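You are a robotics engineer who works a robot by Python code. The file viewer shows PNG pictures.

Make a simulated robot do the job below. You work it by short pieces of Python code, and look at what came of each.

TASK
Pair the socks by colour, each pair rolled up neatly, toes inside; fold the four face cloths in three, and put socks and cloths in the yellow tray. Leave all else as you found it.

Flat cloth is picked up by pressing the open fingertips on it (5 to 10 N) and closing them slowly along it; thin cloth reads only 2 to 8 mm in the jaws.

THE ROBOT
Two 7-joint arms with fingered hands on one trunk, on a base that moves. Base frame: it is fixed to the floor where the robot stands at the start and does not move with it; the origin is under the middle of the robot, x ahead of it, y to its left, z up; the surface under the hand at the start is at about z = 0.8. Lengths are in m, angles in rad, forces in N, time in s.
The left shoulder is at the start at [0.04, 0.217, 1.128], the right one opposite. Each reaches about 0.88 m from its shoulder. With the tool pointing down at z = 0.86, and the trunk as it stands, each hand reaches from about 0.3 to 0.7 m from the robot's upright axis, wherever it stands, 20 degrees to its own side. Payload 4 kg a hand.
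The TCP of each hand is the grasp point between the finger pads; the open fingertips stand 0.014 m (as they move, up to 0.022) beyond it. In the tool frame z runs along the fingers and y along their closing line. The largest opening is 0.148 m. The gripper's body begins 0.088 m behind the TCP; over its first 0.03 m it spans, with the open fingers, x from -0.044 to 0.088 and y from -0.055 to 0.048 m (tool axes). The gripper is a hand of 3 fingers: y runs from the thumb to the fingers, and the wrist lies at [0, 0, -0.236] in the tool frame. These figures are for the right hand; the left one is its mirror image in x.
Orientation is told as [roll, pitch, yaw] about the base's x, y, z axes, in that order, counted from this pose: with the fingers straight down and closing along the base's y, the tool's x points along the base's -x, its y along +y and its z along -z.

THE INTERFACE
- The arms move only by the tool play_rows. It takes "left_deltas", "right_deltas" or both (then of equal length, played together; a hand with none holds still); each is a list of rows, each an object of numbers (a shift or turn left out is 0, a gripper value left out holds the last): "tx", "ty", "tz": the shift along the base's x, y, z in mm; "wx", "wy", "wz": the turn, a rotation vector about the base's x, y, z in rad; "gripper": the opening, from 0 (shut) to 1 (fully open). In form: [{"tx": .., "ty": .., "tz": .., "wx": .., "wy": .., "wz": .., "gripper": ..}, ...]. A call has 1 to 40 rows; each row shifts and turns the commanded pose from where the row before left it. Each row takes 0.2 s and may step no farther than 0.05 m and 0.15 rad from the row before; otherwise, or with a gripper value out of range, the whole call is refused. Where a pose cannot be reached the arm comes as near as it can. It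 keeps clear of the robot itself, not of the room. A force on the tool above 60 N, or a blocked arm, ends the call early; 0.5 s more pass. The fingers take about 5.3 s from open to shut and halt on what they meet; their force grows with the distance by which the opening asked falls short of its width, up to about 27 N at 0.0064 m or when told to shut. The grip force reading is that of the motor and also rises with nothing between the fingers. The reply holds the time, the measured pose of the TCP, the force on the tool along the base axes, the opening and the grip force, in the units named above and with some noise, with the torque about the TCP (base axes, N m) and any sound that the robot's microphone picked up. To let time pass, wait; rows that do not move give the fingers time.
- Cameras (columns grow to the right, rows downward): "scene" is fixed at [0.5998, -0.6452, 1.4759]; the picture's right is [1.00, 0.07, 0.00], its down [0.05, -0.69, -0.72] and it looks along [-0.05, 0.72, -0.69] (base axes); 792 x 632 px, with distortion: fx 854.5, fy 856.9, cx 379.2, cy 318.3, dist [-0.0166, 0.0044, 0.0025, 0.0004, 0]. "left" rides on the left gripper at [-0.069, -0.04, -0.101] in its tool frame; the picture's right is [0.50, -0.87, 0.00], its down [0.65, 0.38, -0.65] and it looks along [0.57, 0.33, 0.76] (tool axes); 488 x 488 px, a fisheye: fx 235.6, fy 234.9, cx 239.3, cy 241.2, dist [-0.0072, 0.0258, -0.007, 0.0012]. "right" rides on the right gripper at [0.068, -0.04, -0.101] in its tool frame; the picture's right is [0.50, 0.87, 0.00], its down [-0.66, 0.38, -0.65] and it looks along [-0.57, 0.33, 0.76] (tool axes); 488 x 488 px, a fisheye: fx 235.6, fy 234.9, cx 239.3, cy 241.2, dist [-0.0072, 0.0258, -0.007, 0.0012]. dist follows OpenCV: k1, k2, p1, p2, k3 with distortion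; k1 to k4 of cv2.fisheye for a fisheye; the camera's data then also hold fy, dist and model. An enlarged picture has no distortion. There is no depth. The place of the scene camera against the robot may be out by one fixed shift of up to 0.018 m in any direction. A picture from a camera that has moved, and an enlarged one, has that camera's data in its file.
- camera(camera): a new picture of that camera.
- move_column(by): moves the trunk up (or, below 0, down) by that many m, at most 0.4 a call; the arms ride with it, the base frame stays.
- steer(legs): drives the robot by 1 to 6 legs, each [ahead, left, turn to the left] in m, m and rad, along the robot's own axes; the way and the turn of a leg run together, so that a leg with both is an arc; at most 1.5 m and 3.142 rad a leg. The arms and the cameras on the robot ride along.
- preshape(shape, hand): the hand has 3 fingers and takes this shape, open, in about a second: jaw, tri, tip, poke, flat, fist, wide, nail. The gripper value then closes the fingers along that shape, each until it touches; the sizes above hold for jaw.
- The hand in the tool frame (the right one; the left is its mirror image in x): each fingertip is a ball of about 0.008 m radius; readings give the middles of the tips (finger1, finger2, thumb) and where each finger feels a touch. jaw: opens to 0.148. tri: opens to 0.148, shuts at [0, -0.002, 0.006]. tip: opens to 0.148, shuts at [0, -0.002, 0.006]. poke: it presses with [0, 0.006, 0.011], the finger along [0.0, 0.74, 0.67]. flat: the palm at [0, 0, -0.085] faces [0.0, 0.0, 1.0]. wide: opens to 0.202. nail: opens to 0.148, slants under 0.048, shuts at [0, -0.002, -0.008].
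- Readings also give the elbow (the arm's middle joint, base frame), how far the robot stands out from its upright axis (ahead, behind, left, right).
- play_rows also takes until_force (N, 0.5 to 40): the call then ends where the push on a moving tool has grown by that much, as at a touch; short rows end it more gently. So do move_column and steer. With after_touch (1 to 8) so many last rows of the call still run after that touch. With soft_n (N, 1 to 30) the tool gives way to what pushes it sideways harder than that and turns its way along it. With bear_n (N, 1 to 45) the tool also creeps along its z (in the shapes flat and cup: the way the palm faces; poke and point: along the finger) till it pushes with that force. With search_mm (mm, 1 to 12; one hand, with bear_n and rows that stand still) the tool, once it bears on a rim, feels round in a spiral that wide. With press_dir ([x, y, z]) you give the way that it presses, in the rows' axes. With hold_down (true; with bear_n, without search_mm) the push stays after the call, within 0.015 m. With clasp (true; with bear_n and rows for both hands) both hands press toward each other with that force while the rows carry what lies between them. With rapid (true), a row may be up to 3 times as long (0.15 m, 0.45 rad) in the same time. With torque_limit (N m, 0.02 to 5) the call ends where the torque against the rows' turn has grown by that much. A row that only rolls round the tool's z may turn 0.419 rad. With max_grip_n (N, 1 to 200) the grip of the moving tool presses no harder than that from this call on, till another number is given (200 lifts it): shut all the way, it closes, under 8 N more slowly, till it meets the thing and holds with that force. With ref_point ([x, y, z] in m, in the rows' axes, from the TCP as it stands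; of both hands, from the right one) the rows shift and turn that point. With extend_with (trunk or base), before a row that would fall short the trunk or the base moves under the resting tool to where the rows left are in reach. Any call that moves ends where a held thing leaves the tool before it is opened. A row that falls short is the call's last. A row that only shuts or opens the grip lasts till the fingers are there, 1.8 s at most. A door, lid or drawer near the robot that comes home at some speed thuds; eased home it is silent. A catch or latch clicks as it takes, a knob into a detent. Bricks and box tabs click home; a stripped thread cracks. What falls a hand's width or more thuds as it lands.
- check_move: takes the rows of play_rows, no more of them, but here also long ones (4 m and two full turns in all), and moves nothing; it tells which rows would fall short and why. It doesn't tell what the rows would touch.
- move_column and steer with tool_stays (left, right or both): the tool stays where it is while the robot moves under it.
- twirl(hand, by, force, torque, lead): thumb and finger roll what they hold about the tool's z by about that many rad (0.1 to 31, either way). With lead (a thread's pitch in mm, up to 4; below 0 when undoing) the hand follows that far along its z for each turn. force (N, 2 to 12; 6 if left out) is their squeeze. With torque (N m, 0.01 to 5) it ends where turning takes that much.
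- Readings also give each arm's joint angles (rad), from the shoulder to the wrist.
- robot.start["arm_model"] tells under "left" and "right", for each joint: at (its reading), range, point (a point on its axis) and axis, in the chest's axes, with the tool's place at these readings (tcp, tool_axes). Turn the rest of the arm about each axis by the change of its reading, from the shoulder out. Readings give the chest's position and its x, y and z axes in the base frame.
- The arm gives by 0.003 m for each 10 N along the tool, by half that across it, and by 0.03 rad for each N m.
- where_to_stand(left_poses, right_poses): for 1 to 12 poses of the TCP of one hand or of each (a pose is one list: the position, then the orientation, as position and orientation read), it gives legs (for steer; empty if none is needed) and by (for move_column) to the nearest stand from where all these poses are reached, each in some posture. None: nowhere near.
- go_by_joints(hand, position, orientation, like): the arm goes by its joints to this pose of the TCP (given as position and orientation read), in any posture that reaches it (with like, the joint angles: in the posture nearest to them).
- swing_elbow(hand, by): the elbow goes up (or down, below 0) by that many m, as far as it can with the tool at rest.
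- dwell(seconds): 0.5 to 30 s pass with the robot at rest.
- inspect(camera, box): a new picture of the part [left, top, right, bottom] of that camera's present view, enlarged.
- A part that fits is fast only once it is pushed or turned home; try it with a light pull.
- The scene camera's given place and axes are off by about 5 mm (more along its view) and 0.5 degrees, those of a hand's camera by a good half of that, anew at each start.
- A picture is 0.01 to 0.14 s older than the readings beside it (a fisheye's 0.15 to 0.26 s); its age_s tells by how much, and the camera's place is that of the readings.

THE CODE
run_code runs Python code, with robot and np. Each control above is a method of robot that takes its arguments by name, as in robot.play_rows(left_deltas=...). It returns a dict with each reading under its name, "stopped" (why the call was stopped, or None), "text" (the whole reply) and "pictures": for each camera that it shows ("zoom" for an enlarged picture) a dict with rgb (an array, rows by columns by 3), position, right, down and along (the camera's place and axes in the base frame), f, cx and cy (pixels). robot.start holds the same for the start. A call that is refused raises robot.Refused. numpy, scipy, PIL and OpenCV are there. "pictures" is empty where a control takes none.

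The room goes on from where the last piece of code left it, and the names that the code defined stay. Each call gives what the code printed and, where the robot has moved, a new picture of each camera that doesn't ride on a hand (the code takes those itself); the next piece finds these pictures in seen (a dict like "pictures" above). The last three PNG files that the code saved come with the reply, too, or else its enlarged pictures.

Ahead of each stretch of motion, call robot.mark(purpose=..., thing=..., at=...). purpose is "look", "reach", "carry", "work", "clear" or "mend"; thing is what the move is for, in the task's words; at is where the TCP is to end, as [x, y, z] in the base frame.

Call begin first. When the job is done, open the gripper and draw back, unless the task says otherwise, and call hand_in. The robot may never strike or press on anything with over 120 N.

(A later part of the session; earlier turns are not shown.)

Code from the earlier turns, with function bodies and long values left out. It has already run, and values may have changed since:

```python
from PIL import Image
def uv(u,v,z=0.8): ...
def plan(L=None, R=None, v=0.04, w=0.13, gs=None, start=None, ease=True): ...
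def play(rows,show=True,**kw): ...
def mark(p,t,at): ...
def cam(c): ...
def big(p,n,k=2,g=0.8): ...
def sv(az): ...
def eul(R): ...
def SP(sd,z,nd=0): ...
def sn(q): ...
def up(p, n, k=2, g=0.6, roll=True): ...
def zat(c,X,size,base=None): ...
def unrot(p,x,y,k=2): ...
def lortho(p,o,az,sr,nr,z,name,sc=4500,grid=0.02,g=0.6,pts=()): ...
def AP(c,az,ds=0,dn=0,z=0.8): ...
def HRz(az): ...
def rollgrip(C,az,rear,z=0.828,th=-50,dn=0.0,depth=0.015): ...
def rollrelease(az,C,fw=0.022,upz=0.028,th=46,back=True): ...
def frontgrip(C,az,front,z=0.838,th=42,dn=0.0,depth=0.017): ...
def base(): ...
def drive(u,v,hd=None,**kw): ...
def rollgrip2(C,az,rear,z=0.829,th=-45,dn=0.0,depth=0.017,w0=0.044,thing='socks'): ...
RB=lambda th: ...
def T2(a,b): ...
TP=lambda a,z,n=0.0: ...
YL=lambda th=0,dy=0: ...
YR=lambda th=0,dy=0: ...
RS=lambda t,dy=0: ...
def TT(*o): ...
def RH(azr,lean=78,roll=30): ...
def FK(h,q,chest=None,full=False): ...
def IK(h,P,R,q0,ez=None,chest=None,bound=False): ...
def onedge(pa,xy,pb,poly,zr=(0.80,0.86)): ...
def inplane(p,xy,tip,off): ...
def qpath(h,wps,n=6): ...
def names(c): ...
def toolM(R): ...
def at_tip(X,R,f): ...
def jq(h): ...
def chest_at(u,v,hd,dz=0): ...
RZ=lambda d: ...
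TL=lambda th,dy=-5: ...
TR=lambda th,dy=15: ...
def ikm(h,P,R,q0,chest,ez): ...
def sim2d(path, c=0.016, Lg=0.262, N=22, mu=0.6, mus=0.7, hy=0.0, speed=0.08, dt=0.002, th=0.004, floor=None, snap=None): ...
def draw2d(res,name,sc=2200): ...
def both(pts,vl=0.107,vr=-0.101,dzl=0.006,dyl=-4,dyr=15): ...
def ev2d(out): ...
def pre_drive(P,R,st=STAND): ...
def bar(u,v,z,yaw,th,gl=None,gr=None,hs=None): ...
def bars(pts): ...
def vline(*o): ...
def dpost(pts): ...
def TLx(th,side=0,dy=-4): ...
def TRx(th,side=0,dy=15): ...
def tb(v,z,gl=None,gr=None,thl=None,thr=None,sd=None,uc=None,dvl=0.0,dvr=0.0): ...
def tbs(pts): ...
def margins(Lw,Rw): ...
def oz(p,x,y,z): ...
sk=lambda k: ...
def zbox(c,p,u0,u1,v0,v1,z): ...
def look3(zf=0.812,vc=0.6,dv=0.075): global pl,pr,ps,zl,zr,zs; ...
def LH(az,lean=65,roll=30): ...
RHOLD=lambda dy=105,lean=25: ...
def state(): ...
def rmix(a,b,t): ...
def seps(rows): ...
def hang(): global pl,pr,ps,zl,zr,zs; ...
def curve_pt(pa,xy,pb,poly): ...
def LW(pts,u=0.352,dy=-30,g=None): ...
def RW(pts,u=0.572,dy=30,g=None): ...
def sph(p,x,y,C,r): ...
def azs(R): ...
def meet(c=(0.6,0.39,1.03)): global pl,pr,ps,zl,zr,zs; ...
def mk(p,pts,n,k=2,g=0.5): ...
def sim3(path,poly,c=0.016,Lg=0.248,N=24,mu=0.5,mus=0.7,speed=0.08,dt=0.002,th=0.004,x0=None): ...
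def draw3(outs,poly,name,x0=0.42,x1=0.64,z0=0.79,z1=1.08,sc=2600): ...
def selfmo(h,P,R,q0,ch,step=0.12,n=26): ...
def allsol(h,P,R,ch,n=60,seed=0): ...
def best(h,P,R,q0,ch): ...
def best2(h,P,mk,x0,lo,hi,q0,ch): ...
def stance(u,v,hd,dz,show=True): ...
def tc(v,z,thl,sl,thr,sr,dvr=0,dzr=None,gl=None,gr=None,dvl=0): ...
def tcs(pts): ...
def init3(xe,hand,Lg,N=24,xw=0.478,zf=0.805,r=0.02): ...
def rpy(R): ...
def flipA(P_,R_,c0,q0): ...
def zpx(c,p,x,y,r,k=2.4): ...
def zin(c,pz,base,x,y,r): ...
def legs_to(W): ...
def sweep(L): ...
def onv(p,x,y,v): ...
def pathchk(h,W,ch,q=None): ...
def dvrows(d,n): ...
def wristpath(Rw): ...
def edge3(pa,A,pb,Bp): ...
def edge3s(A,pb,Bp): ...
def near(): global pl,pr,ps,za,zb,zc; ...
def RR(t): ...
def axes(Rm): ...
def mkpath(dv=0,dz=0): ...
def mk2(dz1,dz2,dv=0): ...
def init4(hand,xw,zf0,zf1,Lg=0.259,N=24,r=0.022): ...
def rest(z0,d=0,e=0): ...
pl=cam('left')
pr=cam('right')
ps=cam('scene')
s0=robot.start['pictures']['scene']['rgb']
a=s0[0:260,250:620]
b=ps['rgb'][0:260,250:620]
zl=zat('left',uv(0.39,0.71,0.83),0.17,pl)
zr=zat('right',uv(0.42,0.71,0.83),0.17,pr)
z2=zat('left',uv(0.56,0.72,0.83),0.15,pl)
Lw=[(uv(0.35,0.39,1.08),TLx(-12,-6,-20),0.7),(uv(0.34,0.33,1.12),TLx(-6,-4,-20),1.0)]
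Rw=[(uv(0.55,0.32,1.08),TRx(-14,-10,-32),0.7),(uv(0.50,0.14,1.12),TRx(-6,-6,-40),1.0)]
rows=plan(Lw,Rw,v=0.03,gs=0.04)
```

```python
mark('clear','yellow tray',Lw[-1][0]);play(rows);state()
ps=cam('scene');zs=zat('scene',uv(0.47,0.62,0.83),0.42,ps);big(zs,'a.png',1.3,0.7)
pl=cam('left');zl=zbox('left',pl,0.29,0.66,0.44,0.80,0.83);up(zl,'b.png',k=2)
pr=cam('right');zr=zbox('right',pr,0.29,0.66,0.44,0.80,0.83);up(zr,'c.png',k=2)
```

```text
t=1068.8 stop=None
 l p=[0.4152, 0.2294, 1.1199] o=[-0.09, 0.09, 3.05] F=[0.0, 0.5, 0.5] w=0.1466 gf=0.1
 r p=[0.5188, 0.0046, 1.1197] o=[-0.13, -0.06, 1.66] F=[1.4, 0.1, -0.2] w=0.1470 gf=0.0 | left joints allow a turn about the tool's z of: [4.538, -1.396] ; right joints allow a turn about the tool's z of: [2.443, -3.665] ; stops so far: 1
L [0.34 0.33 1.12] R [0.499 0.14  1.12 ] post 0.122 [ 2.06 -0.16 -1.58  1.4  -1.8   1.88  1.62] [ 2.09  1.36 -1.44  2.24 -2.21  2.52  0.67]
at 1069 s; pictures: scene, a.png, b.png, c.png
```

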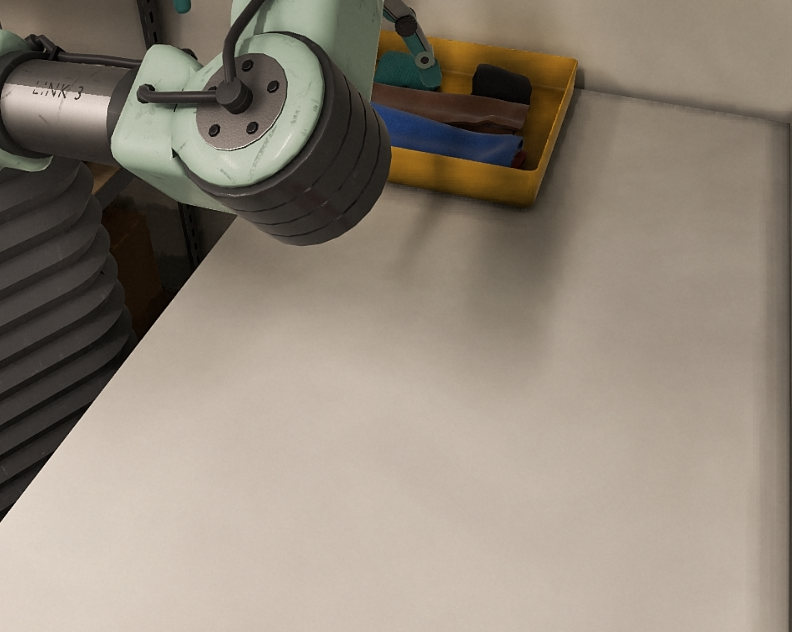

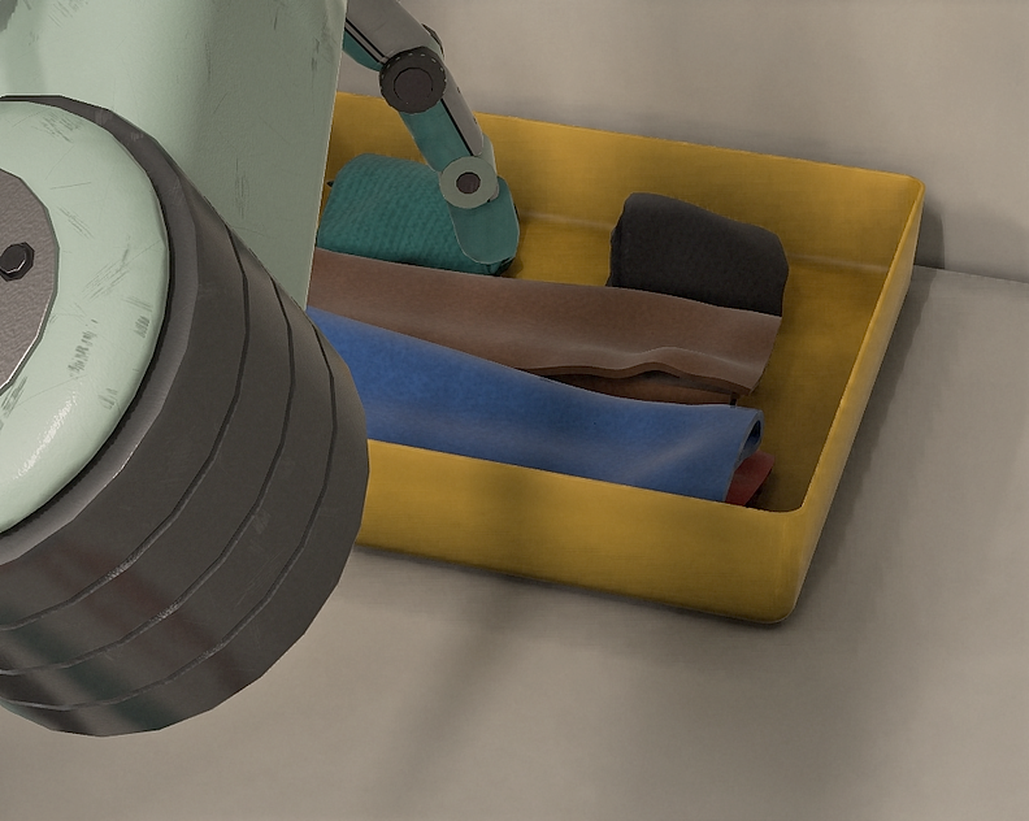

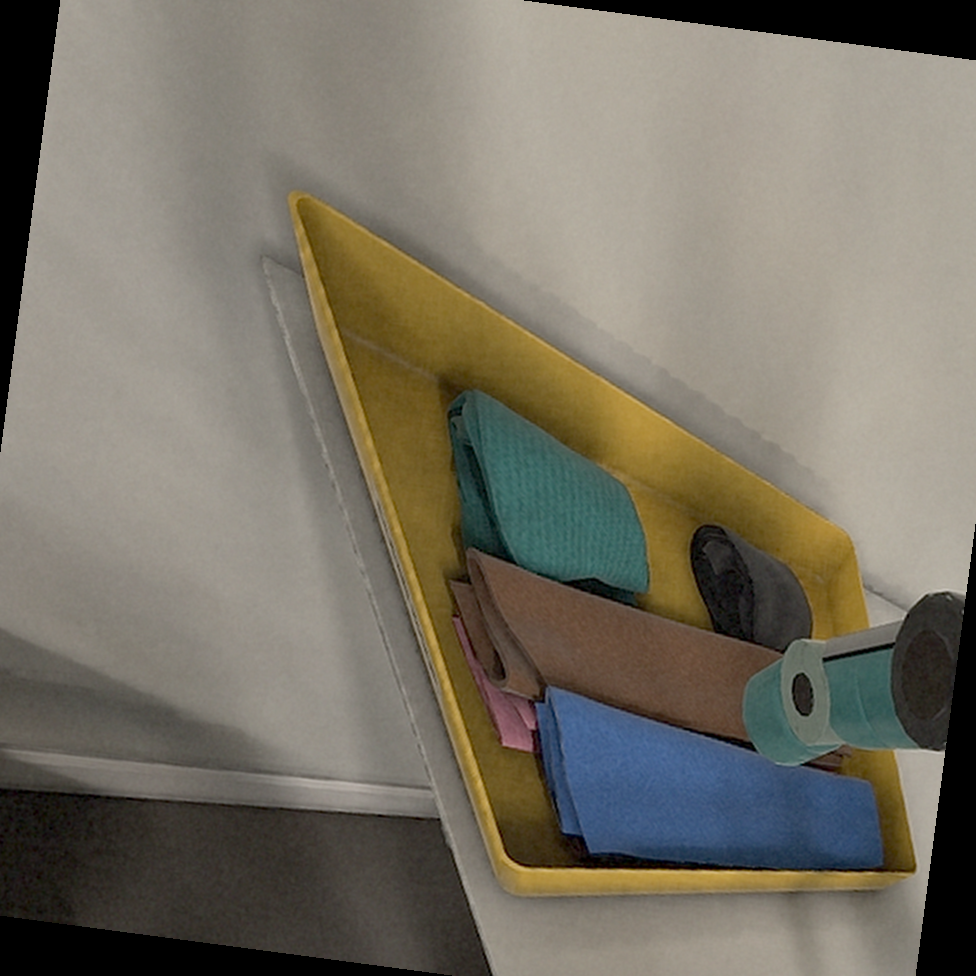

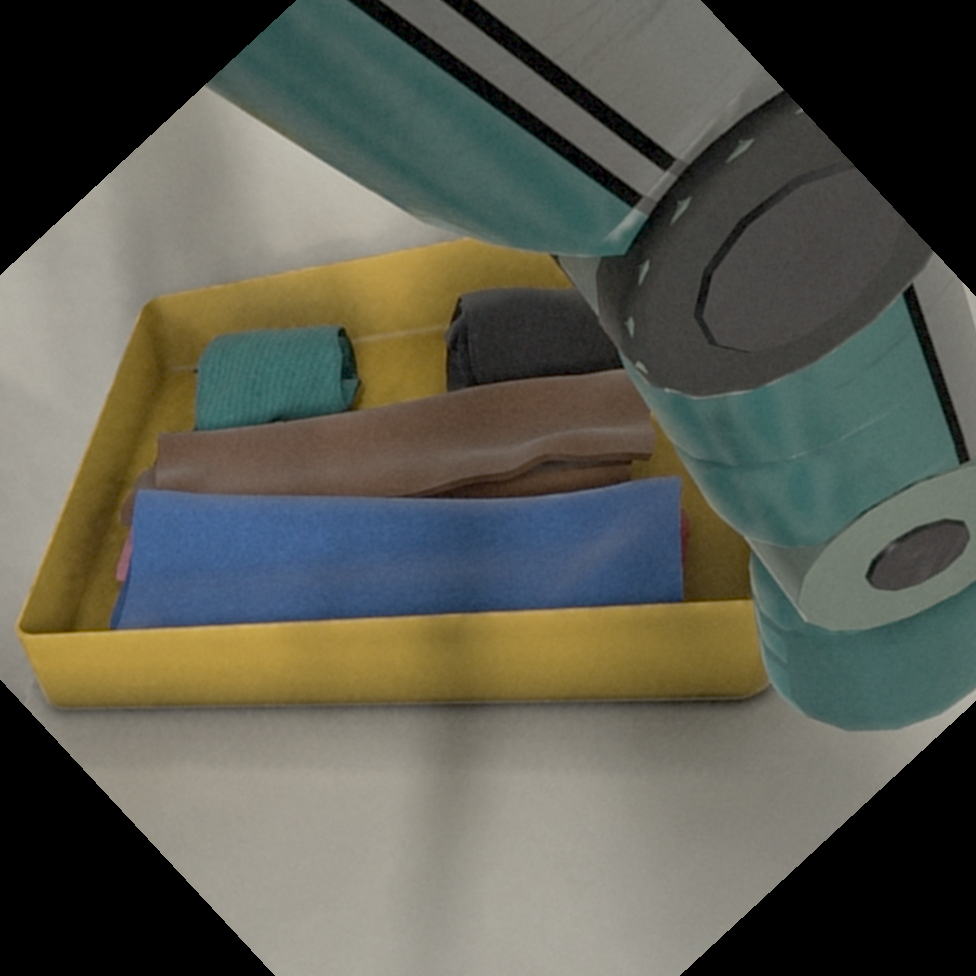

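Request:
hand_in()

```text
Handed in.
```

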